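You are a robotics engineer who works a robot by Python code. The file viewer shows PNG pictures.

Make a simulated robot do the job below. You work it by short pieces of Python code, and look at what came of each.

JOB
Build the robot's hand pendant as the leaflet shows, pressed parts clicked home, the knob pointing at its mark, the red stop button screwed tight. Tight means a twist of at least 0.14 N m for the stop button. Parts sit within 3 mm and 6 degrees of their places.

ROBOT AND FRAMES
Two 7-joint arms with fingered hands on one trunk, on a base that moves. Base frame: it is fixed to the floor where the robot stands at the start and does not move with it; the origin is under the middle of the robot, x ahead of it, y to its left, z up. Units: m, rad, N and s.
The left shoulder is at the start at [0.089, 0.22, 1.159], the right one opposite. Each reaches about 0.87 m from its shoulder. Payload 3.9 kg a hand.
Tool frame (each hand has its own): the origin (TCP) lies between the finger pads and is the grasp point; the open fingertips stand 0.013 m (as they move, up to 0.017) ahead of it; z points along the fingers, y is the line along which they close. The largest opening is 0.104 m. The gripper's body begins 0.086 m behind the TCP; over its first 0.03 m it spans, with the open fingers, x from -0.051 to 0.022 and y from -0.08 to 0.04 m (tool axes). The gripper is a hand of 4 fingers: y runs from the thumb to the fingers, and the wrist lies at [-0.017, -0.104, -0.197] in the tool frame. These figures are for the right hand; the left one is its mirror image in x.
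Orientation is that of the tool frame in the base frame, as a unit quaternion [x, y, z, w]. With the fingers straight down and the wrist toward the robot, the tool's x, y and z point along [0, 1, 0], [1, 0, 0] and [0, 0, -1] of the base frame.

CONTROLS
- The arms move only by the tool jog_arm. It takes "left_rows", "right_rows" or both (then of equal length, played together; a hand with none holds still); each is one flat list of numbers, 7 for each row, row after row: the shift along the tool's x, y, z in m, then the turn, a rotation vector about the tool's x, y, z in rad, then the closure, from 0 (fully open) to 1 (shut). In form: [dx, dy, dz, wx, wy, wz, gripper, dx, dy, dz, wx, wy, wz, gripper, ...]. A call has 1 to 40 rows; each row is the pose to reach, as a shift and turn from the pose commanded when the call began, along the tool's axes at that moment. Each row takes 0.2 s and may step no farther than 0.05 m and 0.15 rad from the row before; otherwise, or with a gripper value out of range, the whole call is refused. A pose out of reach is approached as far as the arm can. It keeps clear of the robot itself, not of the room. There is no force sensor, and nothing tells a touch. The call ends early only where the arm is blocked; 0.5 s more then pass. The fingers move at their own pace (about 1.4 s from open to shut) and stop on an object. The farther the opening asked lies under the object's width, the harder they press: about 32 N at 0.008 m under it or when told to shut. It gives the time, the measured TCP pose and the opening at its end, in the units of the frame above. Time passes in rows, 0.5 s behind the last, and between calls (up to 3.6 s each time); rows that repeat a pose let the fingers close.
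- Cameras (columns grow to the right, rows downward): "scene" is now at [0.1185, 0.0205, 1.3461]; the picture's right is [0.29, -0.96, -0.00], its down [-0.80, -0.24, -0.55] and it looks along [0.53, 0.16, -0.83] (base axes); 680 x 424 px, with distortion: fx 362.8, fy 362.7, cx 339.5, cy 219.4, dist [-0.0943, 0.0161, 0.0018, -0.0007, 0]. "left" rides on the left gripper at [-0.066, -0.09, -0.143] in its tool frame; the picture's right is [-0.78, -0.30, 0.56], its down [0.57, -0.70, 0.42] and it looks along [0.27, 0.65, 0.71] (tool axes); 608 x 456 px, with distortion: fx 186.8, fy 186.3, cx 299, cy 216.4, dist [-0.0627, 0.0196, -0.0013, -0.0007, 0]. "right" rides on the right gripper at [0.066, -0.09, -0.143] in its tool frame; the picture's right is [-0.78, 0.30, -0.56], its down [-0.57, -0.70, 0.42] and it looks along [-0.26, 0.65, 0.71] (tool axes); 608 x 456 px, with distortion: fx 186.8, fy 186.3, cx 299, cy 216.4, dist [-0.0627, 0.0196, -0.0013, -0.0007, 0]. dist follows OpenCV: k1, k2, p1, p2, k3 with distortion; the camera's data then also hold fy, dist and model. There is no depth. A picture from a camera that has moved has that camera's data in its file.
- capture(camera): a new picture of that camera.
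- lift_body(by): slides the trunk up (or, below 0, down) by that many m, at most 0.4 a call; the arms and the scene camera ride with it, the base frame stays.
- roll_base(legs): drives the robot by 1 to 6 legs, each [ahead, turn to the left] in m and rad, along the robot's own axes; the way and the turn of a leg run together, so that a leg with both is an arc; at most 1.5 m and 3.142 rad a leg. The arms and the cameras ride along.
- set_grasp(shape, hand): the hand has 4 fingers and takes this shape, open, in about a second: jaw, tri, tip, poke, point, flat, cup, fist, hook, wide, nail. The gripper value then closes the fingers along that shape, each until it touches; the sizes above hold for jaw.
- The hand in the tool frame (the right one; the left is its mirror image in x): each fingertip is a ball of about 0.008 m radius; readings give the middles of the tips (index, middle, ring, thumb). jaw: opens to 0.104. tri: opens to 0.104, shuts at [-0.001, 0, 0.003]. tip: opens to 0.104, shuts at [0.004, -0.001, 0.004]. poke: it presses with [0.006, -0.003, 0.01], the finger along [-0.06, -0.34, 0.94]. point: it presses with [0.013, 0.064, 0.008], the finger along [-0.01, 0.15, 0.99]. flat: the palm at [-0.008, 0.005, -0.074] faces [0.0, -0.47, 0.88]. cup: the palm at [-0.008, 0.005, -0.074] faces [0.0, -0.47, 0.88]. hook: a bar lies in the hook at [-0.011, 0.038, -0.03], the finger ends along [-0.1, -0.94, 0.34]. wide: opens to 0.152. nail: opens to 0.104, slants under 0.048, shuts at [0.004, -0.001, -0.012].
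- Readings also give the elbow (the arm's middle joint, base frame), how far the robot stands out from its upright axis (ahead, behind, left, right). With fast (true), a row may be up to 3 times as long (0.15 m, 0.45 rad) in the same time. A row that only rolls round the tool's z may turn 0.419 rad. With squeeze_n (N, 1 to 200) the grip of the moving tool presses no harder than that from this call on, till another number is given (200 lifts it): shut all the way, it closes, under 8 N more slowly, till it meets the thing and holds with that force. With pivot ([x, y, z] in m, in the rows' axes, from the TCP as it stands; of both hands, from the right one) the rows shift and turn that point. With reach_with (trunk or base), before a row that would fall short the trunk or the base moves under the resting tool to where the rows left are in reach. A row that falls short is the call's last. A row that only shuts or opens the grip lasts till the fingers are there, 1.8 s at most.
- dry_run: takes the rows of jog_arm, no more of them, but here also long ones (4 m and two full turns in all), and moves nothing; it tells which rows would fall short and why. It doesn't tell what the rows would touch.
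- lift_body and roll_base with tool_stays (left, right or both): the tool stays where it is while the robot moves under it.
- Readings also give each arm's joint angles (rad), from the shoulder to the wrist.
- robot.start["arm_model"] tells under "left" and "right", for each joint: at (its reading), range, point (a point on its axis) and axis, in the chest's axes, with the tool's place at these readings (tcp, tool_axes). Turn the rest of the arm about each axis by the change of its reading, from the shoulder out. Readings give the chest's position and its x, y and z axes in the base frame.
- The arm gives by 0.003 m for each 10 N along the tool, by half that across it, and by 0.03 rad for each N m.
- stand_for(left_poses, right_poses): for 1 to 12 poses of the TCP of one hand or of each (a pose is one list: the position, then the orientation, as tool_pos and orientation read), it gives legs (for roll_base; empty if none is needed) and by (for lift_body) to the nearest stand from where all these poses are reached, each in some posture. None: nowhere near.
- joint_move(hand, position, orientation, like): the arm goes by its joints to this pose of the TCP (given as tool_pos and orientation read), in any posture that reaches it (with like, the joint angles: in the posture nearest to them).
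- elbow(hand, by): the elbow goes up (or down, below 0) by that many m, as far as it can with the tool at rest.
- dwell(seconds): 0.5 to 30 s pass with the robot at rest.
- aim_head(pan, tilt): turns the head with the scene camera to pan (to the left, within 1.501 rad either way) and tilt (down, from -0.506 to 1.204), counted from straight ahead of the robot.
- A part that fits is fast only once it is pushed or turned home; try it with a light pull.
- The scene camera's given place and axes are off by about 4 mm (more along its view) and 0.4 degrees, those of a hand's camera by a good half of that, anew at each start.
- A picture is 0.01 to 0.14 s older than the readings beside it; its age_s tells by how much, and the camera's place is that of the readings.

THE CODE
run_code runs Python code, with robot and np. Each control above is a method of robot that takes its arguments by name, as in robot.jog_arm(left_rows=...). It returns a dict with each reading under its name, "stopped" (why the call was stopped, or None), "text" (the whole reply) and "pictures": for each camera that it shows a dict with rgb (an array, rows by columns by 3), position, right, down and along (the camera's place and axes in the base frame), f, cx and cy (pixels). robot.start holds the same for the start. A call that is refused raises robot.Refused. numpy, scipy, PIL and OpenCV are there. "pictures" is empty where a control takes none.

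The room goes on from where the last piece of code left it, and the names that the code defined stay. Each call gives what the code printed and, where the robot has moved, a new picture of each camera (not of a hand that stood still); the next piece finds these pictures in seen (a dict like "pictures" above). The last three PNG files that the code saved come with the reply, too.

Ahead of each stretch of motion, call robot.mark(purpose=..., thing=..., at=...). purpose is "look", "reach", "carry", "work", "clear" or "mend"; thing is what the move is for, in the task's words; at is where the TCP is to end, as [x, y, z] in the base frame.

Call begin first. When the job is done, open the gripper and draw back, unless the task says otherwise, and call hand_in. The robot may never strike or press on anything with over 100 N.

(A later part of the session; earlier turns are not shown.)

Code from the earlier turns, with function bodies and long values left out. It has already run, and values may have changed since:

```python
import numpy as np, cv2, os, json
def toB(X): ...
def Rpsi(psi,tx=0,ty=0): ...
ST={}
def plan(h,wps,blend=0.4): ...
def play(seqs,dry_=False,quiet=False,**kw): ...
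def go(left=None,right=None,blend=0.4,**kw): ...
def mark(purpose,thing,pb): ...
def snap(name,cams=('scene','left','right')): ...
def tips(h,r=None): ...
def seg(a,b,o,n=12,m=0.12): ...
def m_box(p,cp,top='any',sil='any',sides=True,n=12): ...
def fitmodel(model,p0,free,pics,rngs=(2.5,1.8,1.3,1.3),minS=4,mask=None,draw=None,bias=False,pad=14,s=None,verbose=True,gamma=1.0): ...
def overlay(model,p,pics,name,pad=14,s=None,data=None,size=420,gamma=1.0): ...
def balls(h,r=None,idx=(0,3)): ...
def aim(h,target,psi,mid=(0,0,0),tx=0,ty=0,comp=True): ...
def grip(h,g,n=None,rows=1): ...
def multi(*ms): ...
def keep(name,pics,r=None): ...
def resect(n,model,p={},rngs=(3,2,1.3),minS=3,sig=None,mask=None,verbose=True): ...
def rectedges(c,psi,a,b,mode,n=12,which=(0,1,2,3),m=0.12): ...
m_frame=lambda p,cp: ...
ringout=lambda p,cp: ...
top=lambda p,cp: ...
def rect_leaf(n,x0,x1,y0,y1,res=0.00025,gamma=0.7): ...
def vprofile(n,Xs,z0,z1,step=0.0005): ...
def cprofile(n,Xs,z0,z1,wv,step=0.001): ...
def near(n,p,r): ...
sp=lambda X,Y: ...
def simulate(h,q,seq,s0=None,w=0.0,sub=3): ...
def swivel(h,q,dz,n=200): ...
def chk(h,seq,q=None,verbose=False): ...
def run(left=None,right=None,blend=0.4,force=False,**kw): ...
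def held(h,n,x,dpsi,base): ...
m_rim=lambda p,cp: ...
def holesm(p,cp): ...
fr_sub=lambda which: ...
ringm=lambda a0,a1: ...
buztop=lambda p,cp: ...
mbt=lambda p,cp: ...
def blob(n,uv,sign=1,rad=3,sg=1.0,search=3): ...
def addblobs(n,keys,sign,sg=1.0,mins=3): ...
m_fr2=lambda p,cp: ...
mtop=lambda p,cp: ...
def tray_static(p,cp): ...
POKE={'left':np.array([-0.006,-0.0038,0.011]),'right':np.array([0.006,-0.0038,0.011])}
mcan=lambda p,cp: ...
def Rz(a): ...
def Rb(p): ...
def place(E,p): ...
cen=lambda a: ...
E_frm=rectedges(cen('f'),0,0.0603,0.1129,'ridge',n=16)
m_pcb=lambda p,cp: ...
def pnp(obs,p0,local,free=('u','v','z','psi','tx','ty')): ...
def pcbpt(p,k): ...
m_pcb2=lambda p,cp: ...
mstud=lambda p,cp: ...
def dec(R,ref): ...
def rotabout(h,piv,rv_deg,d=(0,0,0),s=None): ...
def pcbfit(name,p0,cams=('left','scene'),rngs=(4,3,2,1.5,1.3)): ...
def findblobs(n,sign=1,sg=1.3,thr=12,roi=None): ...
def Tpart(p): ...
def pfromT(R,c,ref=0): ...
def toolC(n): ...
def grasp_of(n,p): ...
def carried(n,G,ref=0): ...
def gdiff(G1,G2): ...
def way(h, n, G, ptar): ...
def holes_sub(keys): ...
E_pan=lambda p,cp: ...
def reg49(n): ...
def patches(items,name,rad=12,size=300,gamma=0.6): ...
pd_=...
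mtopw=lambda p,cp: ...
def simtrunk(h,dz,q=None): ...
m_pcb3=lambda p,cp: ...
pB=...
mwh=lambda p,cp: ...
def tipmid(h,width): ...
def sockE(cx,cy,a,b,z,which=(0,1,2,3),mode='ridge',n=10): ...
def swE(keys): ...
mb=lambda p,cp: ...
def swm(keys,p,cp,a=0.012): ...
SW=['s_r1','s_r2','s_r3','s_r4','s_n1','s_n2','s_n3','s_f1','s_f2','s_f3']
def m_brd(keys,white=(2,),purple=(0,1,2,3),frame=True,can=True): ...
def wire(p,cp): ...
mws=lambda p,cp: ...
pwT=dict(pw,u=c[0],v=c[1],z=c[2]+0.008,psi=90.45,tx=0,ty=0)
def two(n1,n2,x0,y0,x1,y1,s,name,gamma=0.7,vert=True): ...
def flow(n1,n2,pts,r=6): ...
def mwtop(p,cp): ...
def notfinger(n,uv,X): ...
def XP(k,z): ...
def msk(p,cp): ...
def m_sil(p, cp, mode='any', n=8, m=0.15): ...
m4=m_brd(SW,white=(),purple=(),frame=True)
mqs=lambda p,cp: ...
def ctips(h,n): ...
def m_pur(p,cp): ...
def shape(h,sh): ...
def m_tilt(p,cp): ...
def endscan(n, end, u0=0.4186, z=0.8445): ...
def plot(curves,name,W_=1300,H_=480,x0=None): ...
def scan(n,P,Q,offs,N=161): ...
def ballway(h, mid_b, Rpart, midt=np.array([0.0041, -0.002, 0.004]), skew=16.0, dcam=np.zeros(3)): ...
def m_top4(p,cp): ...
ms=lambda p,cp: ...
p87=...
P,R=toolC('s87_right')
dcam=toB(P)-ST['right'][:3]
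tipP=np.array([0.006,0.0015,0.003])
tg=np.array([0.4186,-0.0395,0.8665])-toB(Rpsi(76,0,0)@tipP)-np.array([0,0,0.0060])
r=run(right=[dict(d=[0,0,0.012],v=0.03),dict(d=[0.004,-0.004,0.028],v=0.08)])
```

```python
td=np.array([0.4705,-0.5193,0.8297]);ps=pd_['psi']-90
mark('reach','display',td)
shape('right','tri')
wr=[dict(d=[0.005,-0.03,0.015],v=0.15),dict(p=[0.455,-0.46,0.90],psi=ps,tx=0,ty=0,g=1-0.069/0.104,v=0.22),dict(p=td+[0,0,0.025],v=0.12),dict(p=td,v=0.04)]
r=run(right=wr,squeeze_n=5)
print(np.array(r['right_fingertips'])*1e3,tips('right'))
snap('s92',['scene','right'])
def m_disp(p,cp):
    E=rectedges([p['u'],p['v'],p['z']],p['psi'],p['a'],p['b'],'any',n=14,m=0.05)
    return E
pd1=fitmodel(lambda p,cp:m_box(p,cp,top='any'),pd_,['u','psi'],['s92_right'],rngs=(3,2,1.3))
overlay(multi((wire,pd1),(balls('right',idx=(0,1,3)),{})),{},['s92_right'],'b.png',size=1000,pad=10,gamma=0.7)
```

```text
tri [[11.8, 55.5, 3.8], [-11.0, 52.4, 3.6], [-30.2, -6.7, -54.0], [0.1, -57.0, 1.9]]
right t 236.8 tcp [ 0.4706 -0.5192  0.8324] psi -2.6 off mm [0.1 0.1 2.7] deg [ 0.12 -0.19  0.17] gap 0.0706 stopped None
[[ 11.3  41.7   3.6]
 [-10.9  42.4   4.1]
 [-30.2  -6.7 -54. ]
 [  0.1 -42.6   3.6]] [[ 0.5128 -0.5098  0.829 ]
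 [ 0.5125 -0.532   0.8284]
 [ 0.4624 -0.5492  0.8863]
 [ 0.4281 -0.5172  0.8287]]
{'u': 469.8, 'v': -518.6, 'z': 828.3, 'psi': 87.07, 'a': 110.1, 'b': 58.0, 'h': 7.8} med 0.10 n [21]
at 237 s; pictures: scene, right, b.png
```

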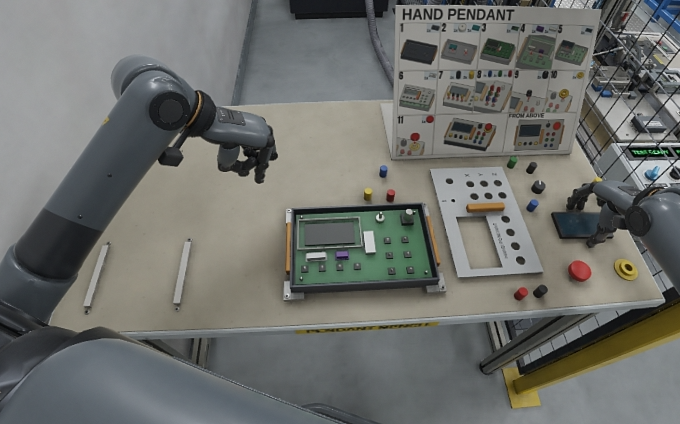

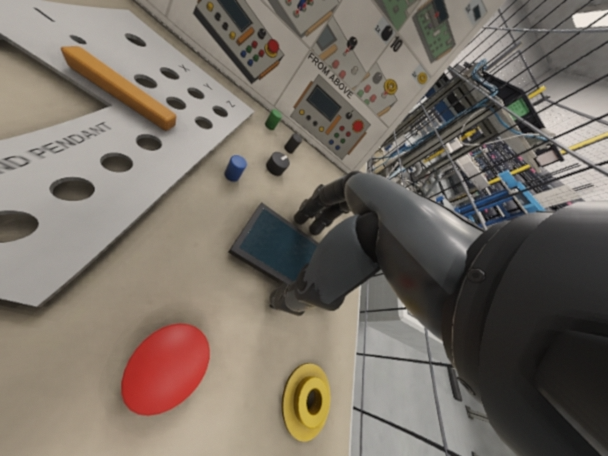

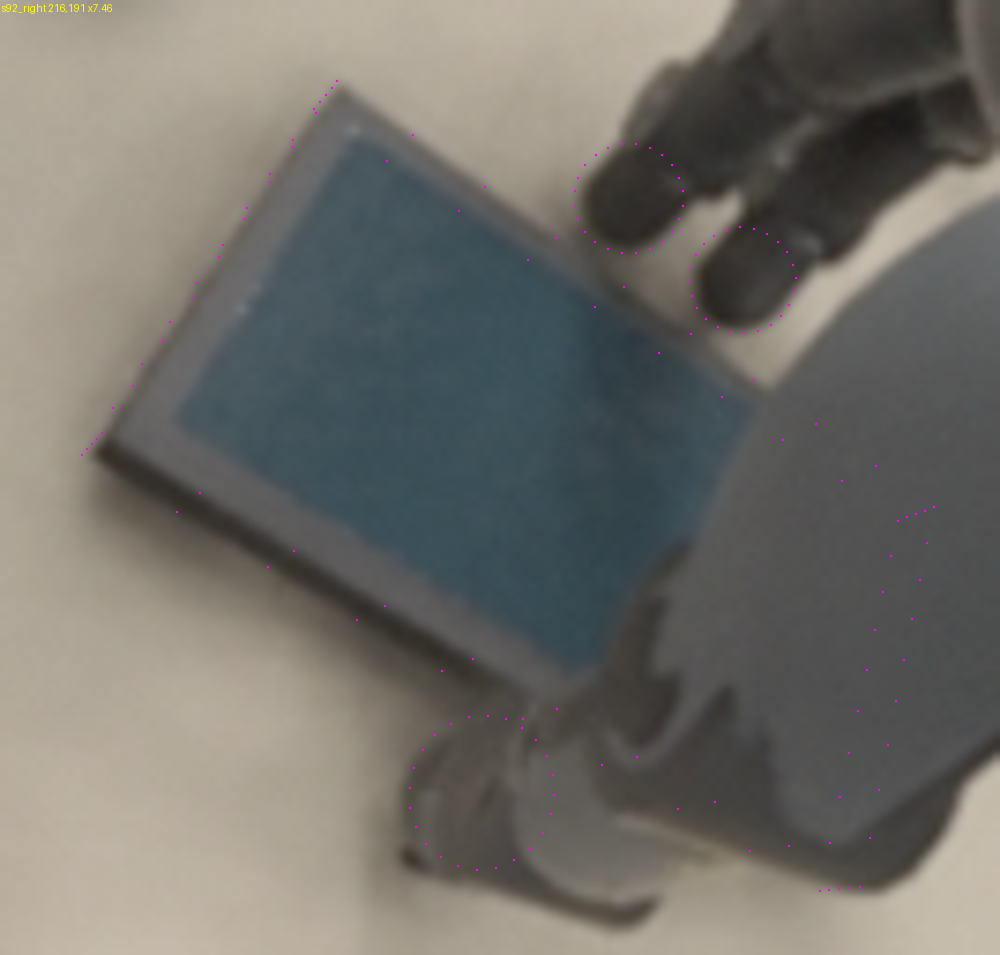

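```python
s=ST['right'].copy();s[2]-=0.0007;s[6]=1
r=play({'right':np.array([s]*9)},squeeze_n=7);print(np.array(r['right_fingertips'])*1e3,tips('right'))
snap('s93',['scene','right'])
def m_d3(p,cp):
    R=Rb(p);c=np.array([p['u'],p['v'],p['z']]);a,b=p['a']/2,p['b']/2;V=lambda i,j:c+R@np.array([i*a,j*b,0])
    return [seg(V(0.05,-1),V(0.95,-1),-R[:,1],14,0)+('+',),seg(V(0.1,1),V(0.95,1),R[:,1],14,0)+('-',),seg(V(1,-1),V(1,1),R[:,0],14,0.08)+('+',)]
pd1=fitmodel(m_d3,dict(pd1,v=-0.5195,tx=0,ty=0),['u','v','psi'],['s93_right'],rngs=(3,2,1.3),draw='b.png')
```

```text
right t 239.1 tcp [ 0.47   -0.5191  0.8318] psi -2.6 off mm [-0.5  0.2  2.8] deg [ 0.16 -0.03  0.17] gap 0.0523 stopped None
[[  9.9  31.3   3.9]
 [-10.9  32.2   3.5]
 [-30.2  -6.4 -62.9]
 [ -0.4 -38.4   2.6]] [[ 0.5017 -0.5106  0.8279]
 [ 0.5017 -0.5314  0.8283]
 [ 0.4622 -0.5491  0.8946]
 [ 0.4316 -0.5177  0.8292]]
{'u': 467.3, 'v': -518.4, 'z': 828.3, 'psi': 87.62, 'a': 110.1, 'b': 58.0, 'h': 7.8, 'tx': 0.0, 'ty': 0.0} med 0.09 n [39]
at 239 s; pictures: scene, right, b.png
```

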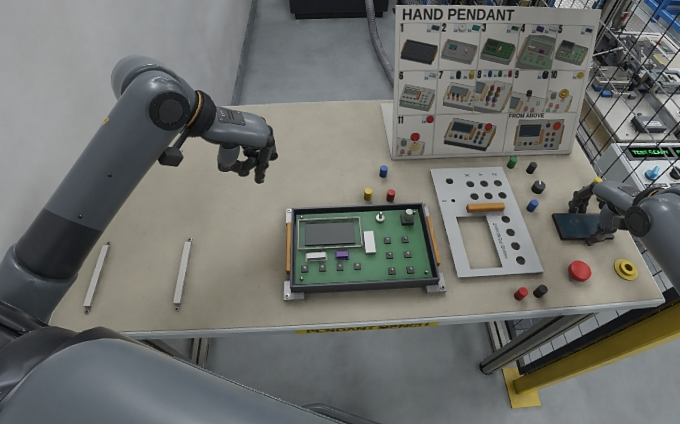

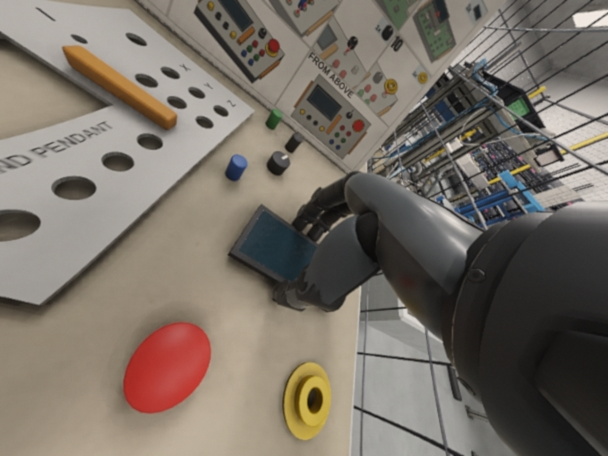

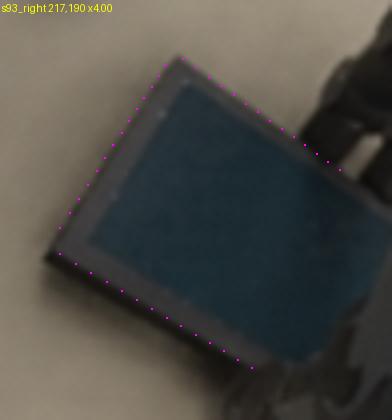

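```python
Gd=grasp_of('s93_right',pd1);print(Gd[1]*1e3)
mark('carry','display',[0.4648,-0.0192,0.86])
r=run(right=[dict(d=[0,0,0.014],v=0.025)],blend=0.2);print(np.array(r['right_fingertips'])*1e3)
snap('s94',['scene','right'])
p_=dict(pd1,**carried('s94_right',Gd,87));print(p_)
p94=fitmodel(m_d3,p_,['u','v','psi'],['s94_right'],rngs=(3,2,1.3))
overlay(wire,p_,['s94_right','s94_scene'],'b.png',size=750,pad=10,gamma=0.7)
```

```text
[ 0.1196 -3.2246  4.1567]
right t 240.4 tcp [ 0.4698 -0.5198  0.8453] psi -2.6 off mm [-0.7 -0.5  2.3] deg [ 0.16 -0.03  0.17] gap 0.0526 stopped None
[[  9.9  31.3   3.9]
 [-10.9  32.2   3.5]
 [-30.4  -4.6 -64.2]
 [ -0.4 -38.4   2.6]]
{'u': np.float64(0.46722884167113554), 'v': np.float64(-0.5196804747742921), 'z': np.float64(0.8413256842231244), 'psi': np.float64(87.55635187248015), 'a': np.float64(0.110050680257135), 'b': np.float64(0.05803999698757772), 'h': np.float64(0.007824211218834672), 'tx': np.float64(0.00558581577096564), 'ty': np.float64(-0.010019414020842452)}
{'u': 467.1, 'v': -519.8, 'z': 841.3, 'psi': 87.12, 'a': 110.1, 'b': 58.0, 'h': 7.8, 'tx': 0.01, 'ty': -0.01} med 0.09 n [39]
at 240 s; pictures: scene, right, b.png
```

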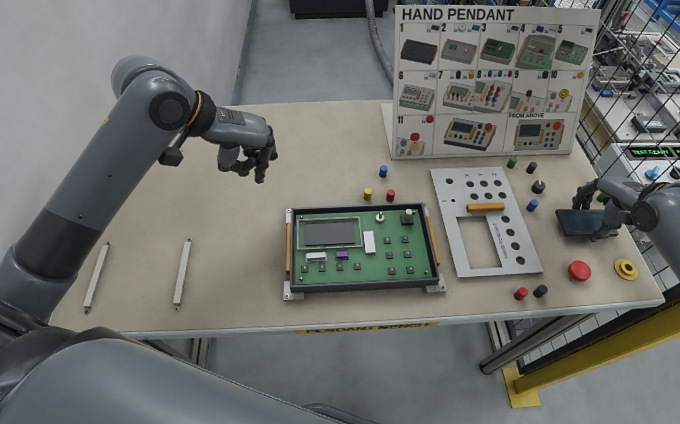

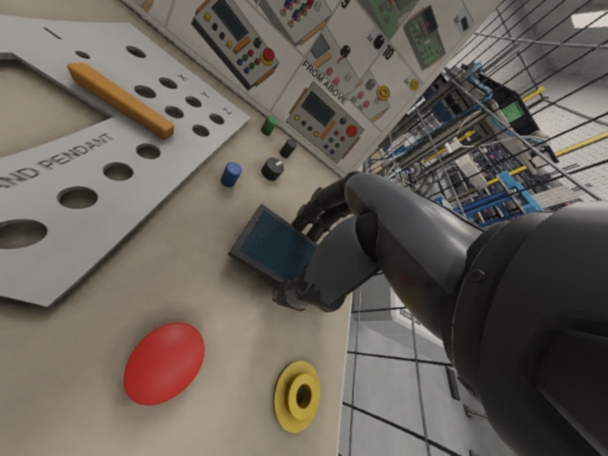

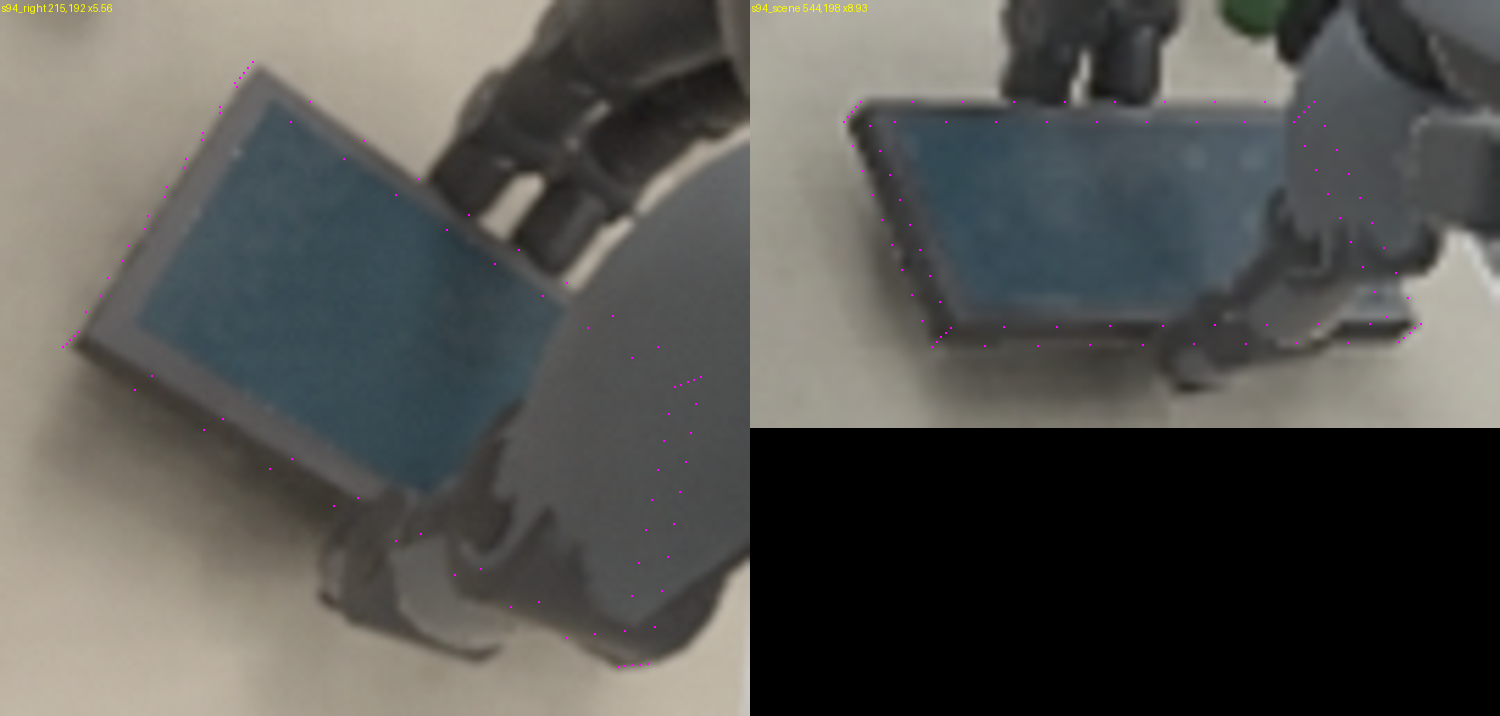

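```python
Gd=grasp_of('s94_right',dict(p94,v=p94['v']-0.0004))
cF=pcbpt(pB,[0.024,0.0551,0]);print(cF)
w=way('right','s94_right',Gd,dict(u=cF[0],v=cF[1],z=0.8635,psi=90.45,tx=0,ty=0));w['p']=w['p']+[0.0005,0,-0.003];print(w)
wr=[dict(d=[-0.002,0.005,0.025],v=0.08),dict(p=[0.462,-0.40,0.890],v=0.16),dict(p=w['p']+[0,-0.03,0.028],psi=w['psi'],tx=w['tx'],ty=w['ty'],v=0.18),dict(p=w['p']+[0,0,0.018],v=0.1),dict(p=w['p'],v=0.05)]
mark('carry','display',w['p'])
r=run(right=wr);print(np.array(r['right_fingertips'])*1e3)
snap('s95')
m5=m_brd(SW,white=(),purple=(),frame=False)
for n in['s95_right','s95_scene','s95_left']:resect(n,m5,pB,rngs=(4,3,2,1.3))
p_=dict(pd1,**carried('s95_right',Gd,90));print(p_)
mfr=lambda p,cp:place(E_frm,pB)
overlay(multi((wire,p_),(mfr,{})),{},['s95_right','s95_left'],'a.png',size=800,pad=10,gamma=0.7)
overlay(multi((wire,p_),(mfr,{})),{},['s95_scene'],'b.png',size=1000,pad=10,gamma=0.7)
```

```text
[ 0.4648 -0.0192  0.8411]
{'p': array([ 0.4687, -0.0181,  0.8622]), 'psi': np.float64(0.568083982206133), 'tx': np.float64(0.009738743204404678), 'ty': np.float64(-0.006061920182662984)}
right t 244.9 tcp [ 0.4677 -0.0183  0.866 ] psi 0.6 off mm [-1.  -0.2  3.8] deg [ 0.23 -0.13  0.05] gap 0.0526 stopped None
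[[  9.9  31.3   3.9]
 [-10.9  32.2   3.5]
 [-30.4  -4.6 -64.2]
 [ -0.4 -38.4   2.6]]
resect s95_right [ 1.4 -0.7 -1.6  0.6 -0.2 -0.9] n 157 med 0.21
resect s95_scene [  0.1   0.   -0.1  -0.1   0.5 -11.6] n 106 med 0.22
resect s95_left [-0.6 -1.7 -0.2  1.8 -0.2 -3.1] n 114 med 0.20
{'u': np.float64(0.46413347744069267), 'v': np.float64(-0.019448086679966267), 'z': np.float64(0.8644326841080472), 'psi': np.float64(90.47090682786165), 'a': np.float64(0.110050680257135), 'b': np.float64(0.05803999698757772), 'h': np.float64(0.007824211218834672), 'tx': np.float64(0.00495281605824009), 'ty': np.float64(-0.10931500116023436)}
at 245 s; pictures: scene, right, a.png, b.png
```

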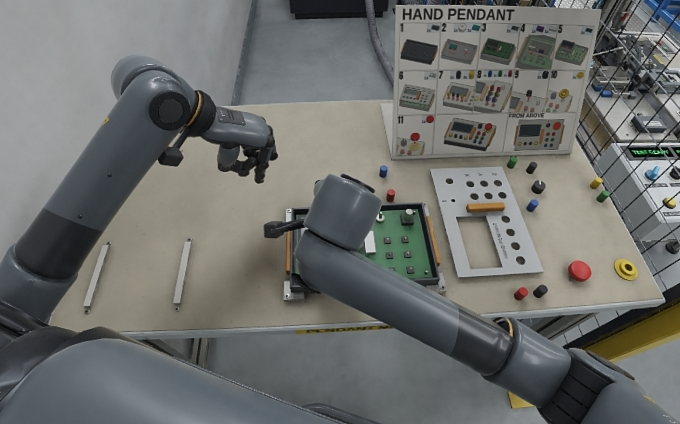

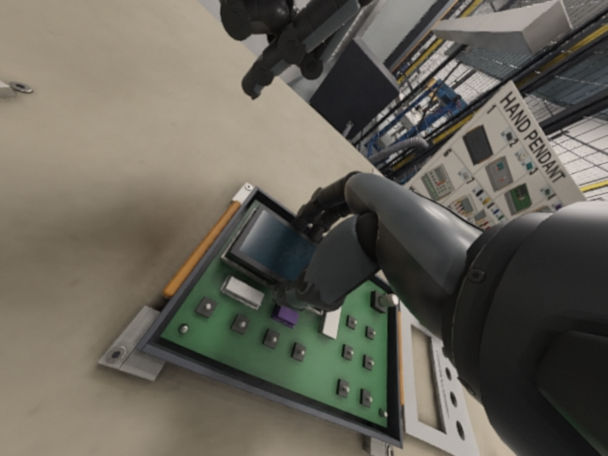

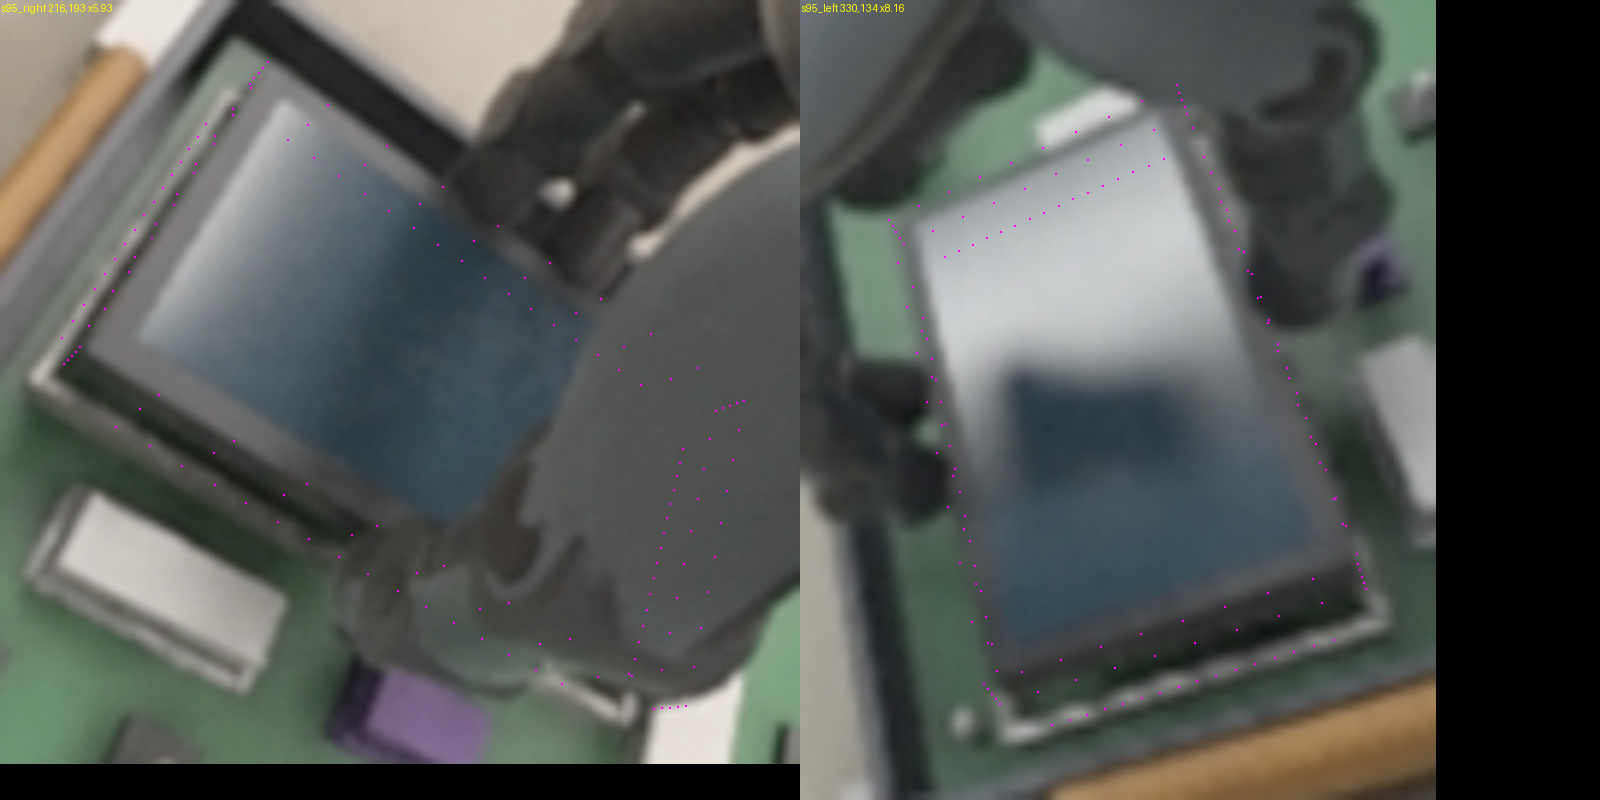

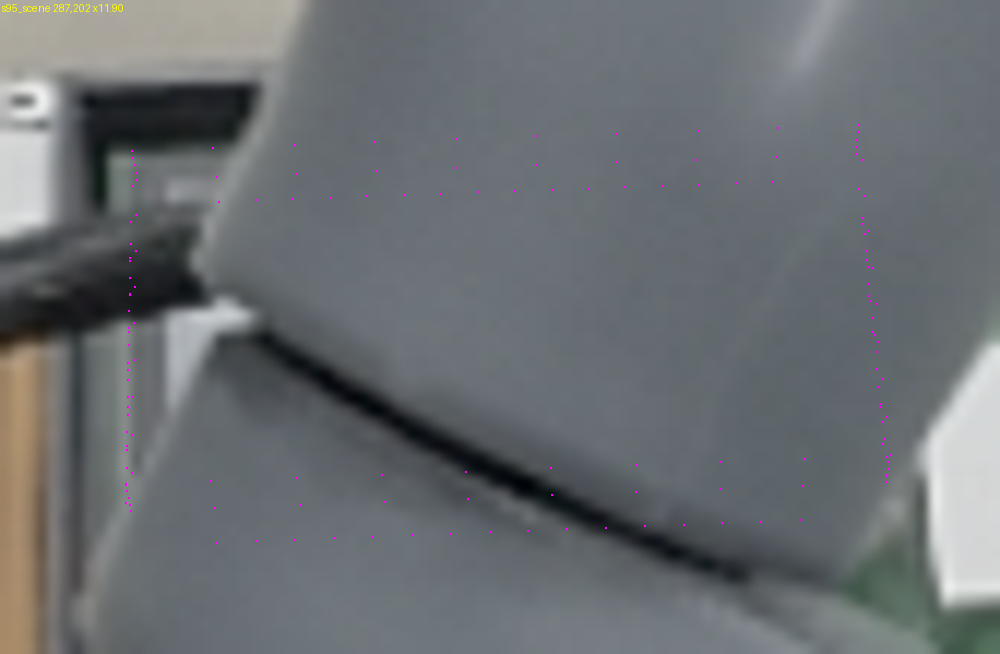

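```python
def m_glass(p,cp):
    R=Rb(p);c=np.array([p['u'],p['v'],p['z']]);a,b=p['a']/2,p['b']/2;V=lambda i,j:c+R@np.array([i*a,j*b,0]);md=(0.3,-0.55,-0.6)
    return [seg(V(-1,-1),V(1,-1),-R[:,1],20,0.05)+(md,),seg(V(-1,1),V(1,1),R[:,1],20,0.05)+(md,),seg(V(1,-1),V(1,1),R[:,0],14,0.08)+(md,),seg(V(-1,-1),V(-1,1),-R[:,0],14,0.08)+(md,)]
def vis95(n,uv,X):
    if n.endswith('right'):return X[:,1]>-0.012
    return np.ones(len(X),bool)
g0=dict(p_,v=p_['v']-0.001,z=p_['z']+0.0005,a=0.100,b=0.049)
g95=fitmodel(m_glass,g0,['u','v','z','psi','a','b'],['s95_right','s95_left'],rngs=(3,2,1.3),minS=2,mask=vis95)
f0=dict(u=cF[0],v=cF[1],z=0.8472,psi=0.45,a=0.0604,b=0.1129,_m='ridge',_w=(0,1,2,3))
print([ (k,np.round(pcbpt(pB,k),4)) for k in['f_nr','f_fr','f_fl','f_nl']])
for pics in(['s68_left','s59_right','s91_left'],):
    for n in pics:resect(n,m5,pB,rngs=(3,2,1.3))
    f1=fitmodel(msk,f0,['u','v','z','psi','a','b'],pics,rngs=(2,1.3))
def visf(n,uv,X):return (X[:,1]>0.035)|((X[:,0]<0.44)&(X[:,1]>0.0)&(n.endswith('right')))
f95=fitmodel(msk,f1,['u','v'],['s95_right'],rngs=(2,1.3),mask=visf);f95l=fitmodel(msk,f1,['v'],['s95_left'],rngs=(2,1.3),mask=visf)
overlay(multi((m_glass,g95),(msk,f1)),{},['s95_right','s95_left'],'a.png',size=800,pad=10,gamma=0.7)
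```

```text
{'u': 463.5, 'v': -17.2, 'z': 868.2, 'psi': 90.57, 'a': 96.1, 'b': 47.5, 'h': 7.8, 'tx': 0.0, 'ty': -0.11} med 0.11 n [25, 62]
[('f_nr', array([ 0.4353, -0.076 ,  0.8472])), ('f_fr', array([ 0.4951, -0.0752,  0.8473])), ('f_fl', array([0.4947, 0.0375, 0.8472])), ('f_nl', array([0.434 , 0.037 , 0.8472]))]
resect s68_left [-2.3 -0.3 -1.7 -0.8  0.9  0.2] n 166 med 0.25
resect s59_right [ 0.9 -1.9 -0.6  1.1 -0.2  3. ] n 118 med 0.29
resect s91_left [-0.4 -0.5 -0.1  3.7 -0.1 -6.7] n 109 med 0.19
{'u': 465.1, 'v': -19.4, 'z': 847.8, 'psi': 0.35, 'a': 60.9, 'b': 113.2} med 0.10 n [32, 26, 40]
{'u': 464.8, 'v': -19.6, 'z': 847.8, 'psi': 0.35, 'a': 60.9, 'b': 113.2} med 0.01 n [13]
{'u': 465.1, 'v': -19.7, 'z': 847.8, 'psi': 0.35, 'a': 60.9, 'b': 113.2} med 0.02 n [10]
at 245 s; pictures: a.png
```

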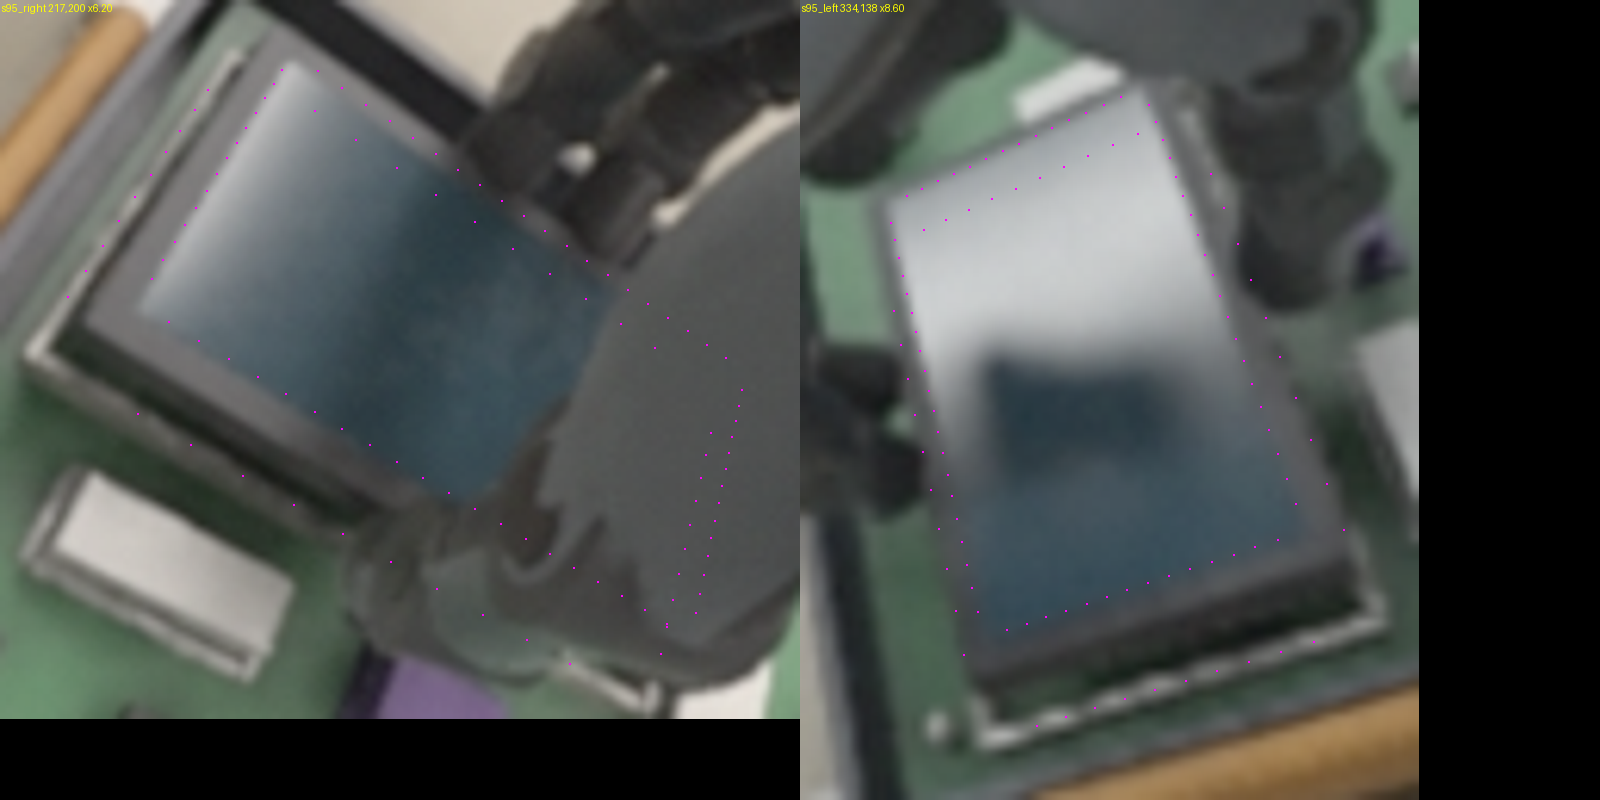

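```python
def m_body(p,cp):
    R=Rb(p);c=np.array([p['u'],p['v'],p['z']]);a,b=p['a']/2,p['b']/2;V=lambda i,j,k=0:c+R@np.array([i*a,j*b,-k*p['h']])
    if cp[1]>0.12: # left camera
        return [seg(V(1,-1),V(1,1),R[:,0],16,0.06)+('-',),seg(V(-1,-1),V(-1,-0.3),-R[:,0],6,0.1)+('+',),seg(V(-1,-0.2),V(-1,0.6),-R[:,0],6,0.1)+('+',),seg(V(-0.9,-1),V(-0.3,-1),-R[:,1],8,0)+('+',),seg(V(0.45,-1),V(0.85,-1),-R[:,1],8,0)+((0,1,-1),)]
    return [seg(V(1,-0.2),V(1,0.95),R[:,0],12,0)+('-',),seg(V(0.2,1),V(0.95,1),R[:,1],14,0)+('-',),seg(V(0.3,-1),V(0.85,-1),-R[:,1],10,0)+('-',)]
b0=dict(p_,v=p_['v']-0.001)
b95=fitmodel(m_body,b0,['u','v','z','psi','a','b'],['s95_right','s95_left'],rngs=(2,1.5,1.2),minS=2)
b95b=fitmodel(m_body,dict(b0,a=0.110,b=0.058),['u','v','z','psi'],['s95_right','s95_left'],rngs=(2,1.5,1.2),minS=2)
overlay(multi((m_body,b95)),{},['s95_right','s95_left'],'a.png',size=800,pad=10,gamma=0.6)
```

```text
{'u': 463.3, 'v': -18.4, 'z': 866.1, 'psi': 90.44, 'a': 107.6, 'b': 57.9, 'h': 7.8, 'tx': 0.0, 'ty': -0.11} med 0.11 n [36, 40]
{'u': 463.5, 'v': -19.6, 'z': 865.6, 'psi': 90.34, 'a': 110.0, 'b': 58.0, 'h': 7.8, 'tx': 0.0, 'ty': -0.11} med 0.11 n [36, 38]
at 245 s; pictures: a.png
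```

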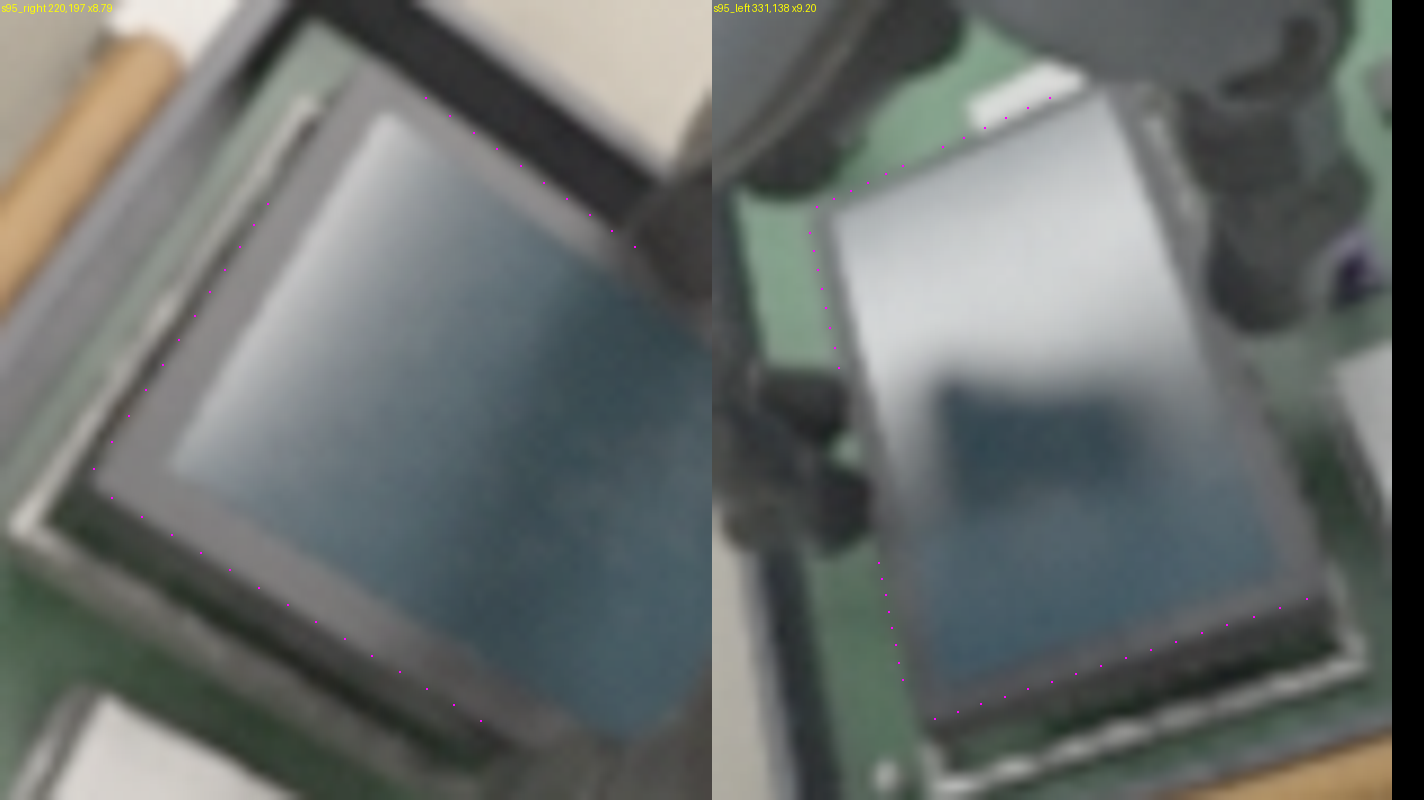

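```python
mark('carry','display',ST['right'][:3]+[0.0014,0,-0.0135])
r=run(right=[dict(d=[0.0014,0,-0.0085],v=0.025)],blend=0.2)
snap('s96',['right','left'])
for n in['s96_right','s96_left']:resect(n,m5,pB,rngs=(4,3,2,1.3))
b96=fitmodel(m_body,dict(b95b,u=b95b['u']+0.0014,z=b95b['z']-0.0085),['u','v','z','psi'],['s96_right','s96_left'],rngs=(2,1.5,1.2),minS=2)
def visf(n,uv,X):return (X[:,1]>0.035)|((X[:,0]<0.44)&(X[:,1]>0.0)&(n.endswith('right')))
f96=fitmodel(msk,f1,['u','v'],['s96_right'],rngs=(1.5,1.3),mask=visf);f96l=fitmodel(msk,f1,['v'],['s96_left'],rngs=(1.5,1.3),mask=visf)
overlay(multi((wire,b96),(msk,f1)),{},['s96_right','s96_left'],'a.png',size=800,pad=10,gamma=0.6)
```

```text
right t 245.8 tcp [ 0.4695 -0.0187  0.8581] psi 0.6 off mm [-0.5 -0.6  4.4] deg [ 0.23 -0.13  0.05] gap 0.0526 stopped None
resect s96_right [ 0.4 -0.4 -1.6  0.5 -0.1 -5.1] n 160 med 0.26
resect s96_left [-0.4 -1.2 -0.1  3.3  0.3 -4. ] n 127 med 0.18
{'u': 465.3, 'v': -19.7, 'z': 855.5, 'psi': 90.37, 'a': 110.0, 'b': 58.0, 'h': 7.8, 'tx': 0.0, 'ty': -0.11} med 0.10 n [34, 41]
{'u': 464.7, 'v': -19.5, 'z': 847.8, 'psi': 0.35, 'a': 60.9, 'b': 113.2} med 0.02 n [13]
{'u': 465.1, 'v': -19.7, 'z': 847.8, 'psi': 0.35, 'a': 60.9, 'b': 113.2} med 0.00 n [10]
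at 246 s; pictures: scene, right, a.png
```

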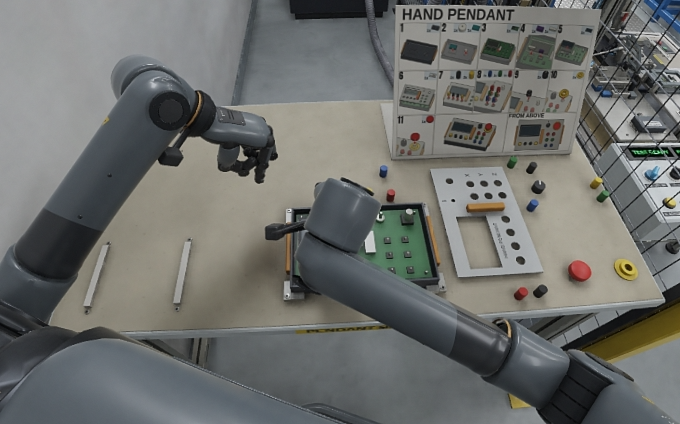

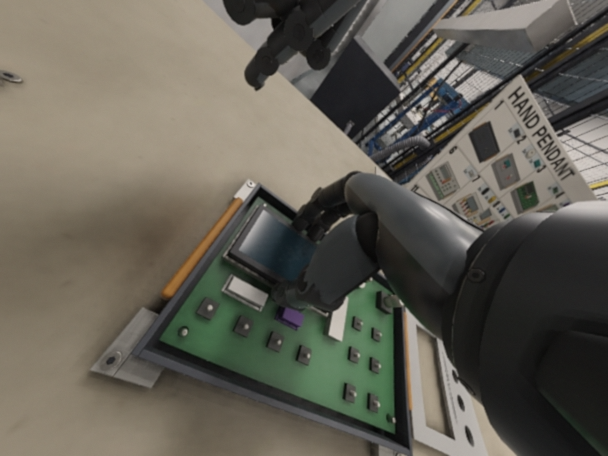

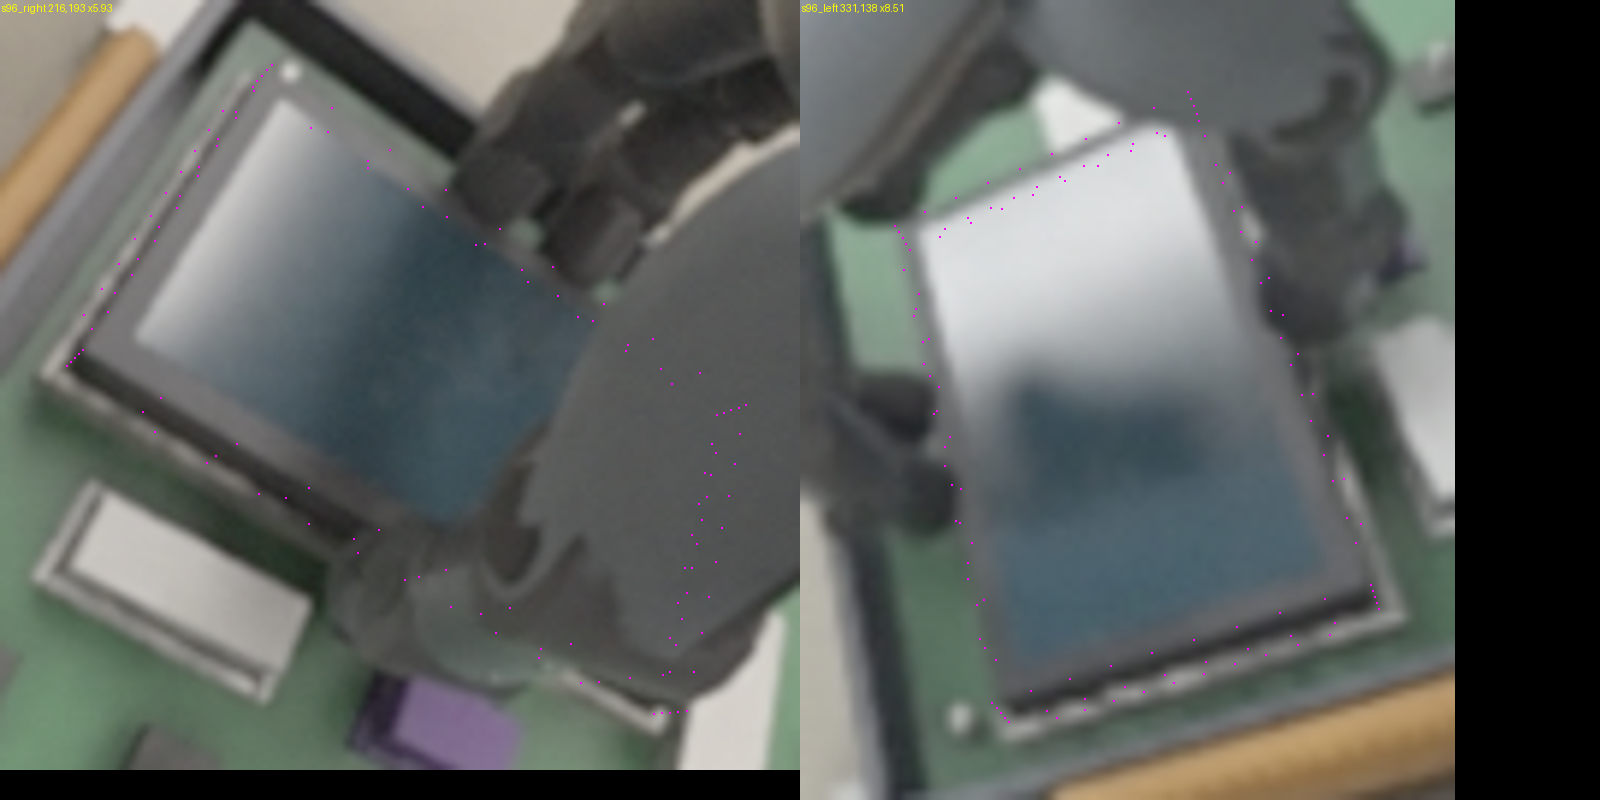

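```python
r=run(right=[dict(d=[-0.0003,0,-0.0052],v=0.012)],blend=0.2);print(np.array(r['right_fingertips'])*1e3)
snap('s97',['right','left'])
for n in['s97_right','s97_left']:resect(n,m5,pB,rngs=(4,3,2,1.3))
b97=fitmodel(m_body,dict(b96,u=0.465,z=b96['z']-0.003),['u','v','z','psi','tx','ty'],['s97_right','s97_left'],rngs=(2,1.5,1.2),minS=2)
print(carried('s97_right',grasp_of('s96_right',b96),90))
overlay(multi((wire,b97),(msk,f1)),{},['s97_right','s97_left'],'a.png',size=800,pad=10,gamma=0.6)
```

```text
right t 246.9 tcp [ 0.4688 -0.0184  0.8564] psi 0.6 off mm [-1.  -0.3  7.9] deg [ 0.3  -0.23  0.05] gap 0.0526 stopped None
[[  9.9  31.3   3.9]
 [-11.   31.8   2.9]
 [-30.4  -4.6 -64.2]
 [ -0.4 -38.4   2.6]]
resect s97_right [ 0.6 -0.7 -1.4  0.8  0.  -4.3] n 158 med 0.24
resect s97_left [-0.2 -0.2 -0.4  6.2 -0.5 -5.4] n 126 med 0.22
{'u': 464.8, 'v': -20.1, 'z': 854.1, 'psi': 89.81, 'a': 110.0, 'b': 58.0, 'h': 7.8, 'tx': -1.05, 'ty': 0.91} med 0.10 n [31, 42]
{'u': np.float64(0.46501219588994464), 'v': np.float64(-0.019603133154338228), 'z': np.float64(0.8537472818556097), 'psi': np.float64(90.3214912050982), 'tx': np.float64(0.12371332449410864), 'ty': np.float64(-0.22054649538659404)}
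at 247 s; pictures: scene, a.png
```

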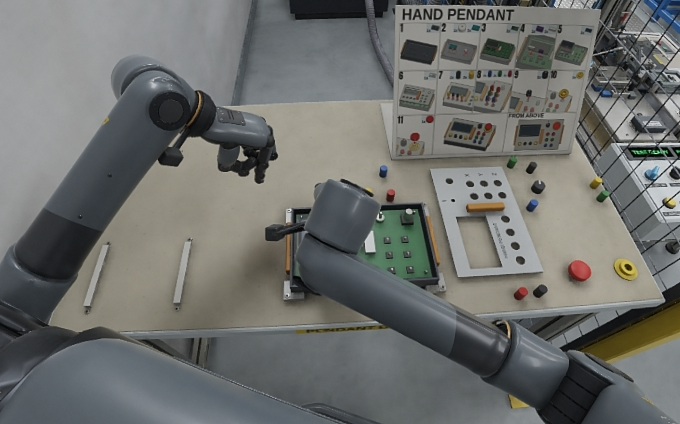

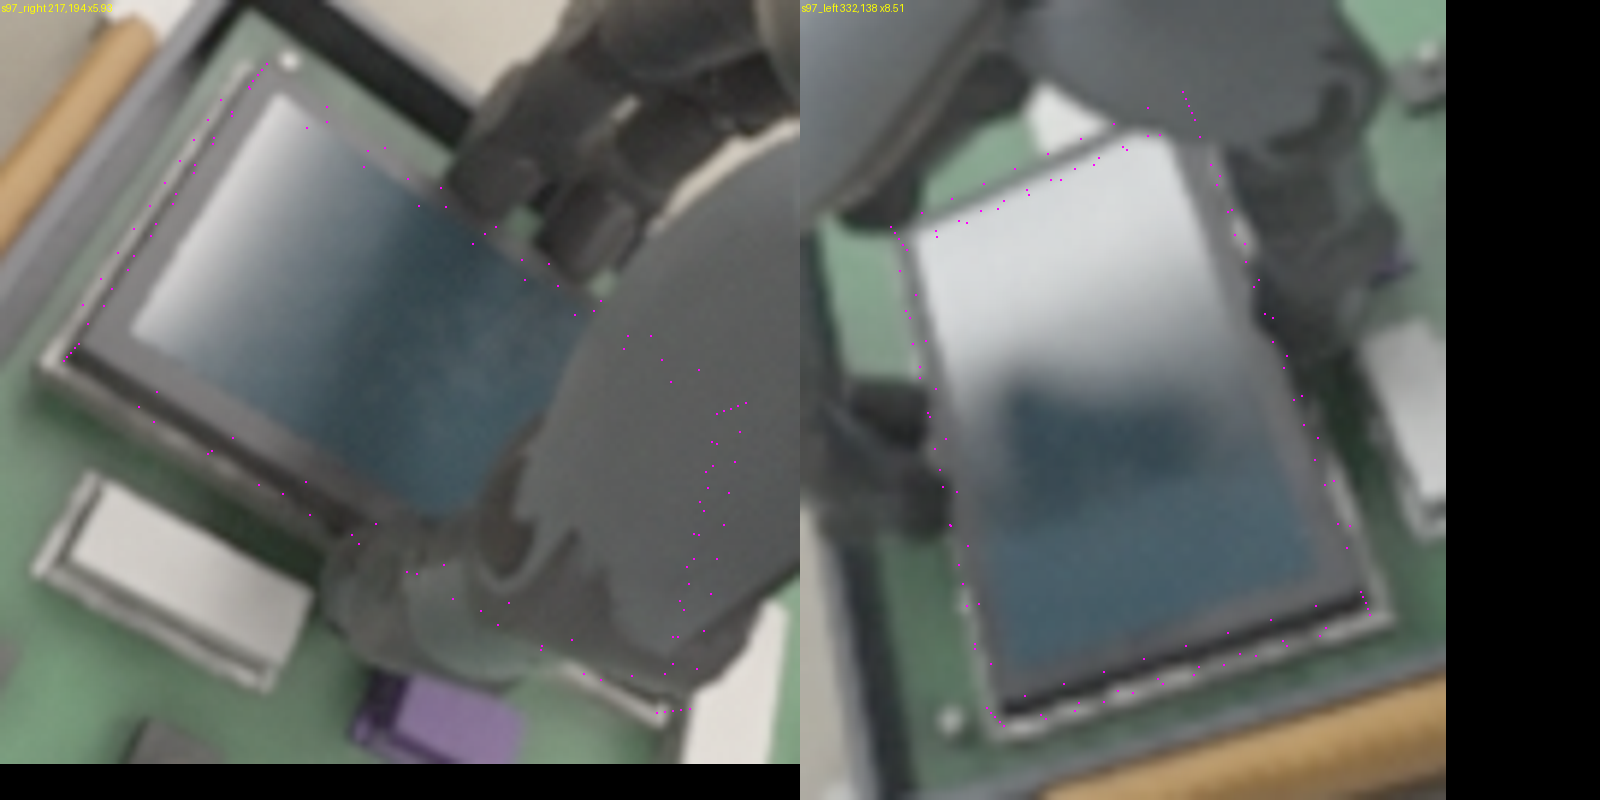

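```python
mark('clear','display',[0.40,-0.50,0.95])
r=go(right=[dict(d=[0,0,0.002],t=0.2)],blend=0.01) if False else None
s=ST['right'].copy();s[2]+=0.0015;ST_=s
r=grip('right',1-0.064/0.104)
tl=aim('left',[0.4648,-0.0160,0.8535],-70,POKE['left'])
wr=[dict(d=[0,0,0.04],v=0.08),dict(p=[0.44,-0.16,0.94],v=0.22),dict(p=[0.40,-0.49,0.95],psi=25,v=0.22)]
wl=[dict(t=1.5),dict(p=tl+[0.005,0.01,0.035],v=0.16),dict(p=tl+[0,0,0.008],v=0.07)]
print(chk('right',plan('right',wr),verbose=True))
r=run(left=wl,right=wr)
snap('s98')
for n in['s98_scene','s98_left']:resect(n,m5,pB,rngs=(4,3,2,1.3))
print(ctips('left','s98_left')[0])
bT=dict(b96,u=0.465,v=-0.0195,z=0.8525,psi=90.35,tx=0,ty=0)
overlay(multi((wire,bT),(msk,f1)),{},['s98_left','s98_scene'],'a.png',size=800,pad=10,gamma=0.6)
```

```text
right t 248.3 tcp [ 0.4679 -0.0182  0.8529] psi 0.6 off mm [-1.9 -0.1  4.4] deg [ 0.3  -0.23  0.05] gap 0.064 stopped None
[[ 10.   39.2   3.8]
 [-11.8  38.2   2.8]
 [-30.1  -6.4 -61.8]
 [  0.7 -42.3   3. ]]
right {'wall': 0.426, 'fence': 0.056, 'elbow_bench': 0.093, 'j6': -1.579, 'lim': 0.218} end q [ 0.24  1.06 -0.12  1.94  1.36 -1.24 -0.35] elbow [-0.03 -0.49  1.08]
{'wall': 0.426, 'fence': 0.056, 'elbow_bench': 0.093, 'j6': -1.579, 'lim': 0.218}
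left t 251.9 tcp [ 0.4716 -0.018   0.871 ] psi -70.3 off mm [-0.4 -0.5  1.5] deg [ 0.23  0.11 -0.29] gap 0.0 stopped None
right t 251.9 tcp [ 0.3987 -0.491   0.9528] psi 25.2 off mm [-1.3 -1.   2.8] deg [ 0.58 -0.23  0.17] gap 0.0635 stopped None
resect s98_scene [ 0.1 -0.6 -1.4  0.6  0.8 -0.4] n 163 med 0.18
resect s98_left [-0.5 -1.7 -1.5  0.9  0.1 -3. ] n 159 med 0.21
[ 0.4644 -0.0216  0.8711]
at 252 s; pictures: scene, right, left, a.png
```

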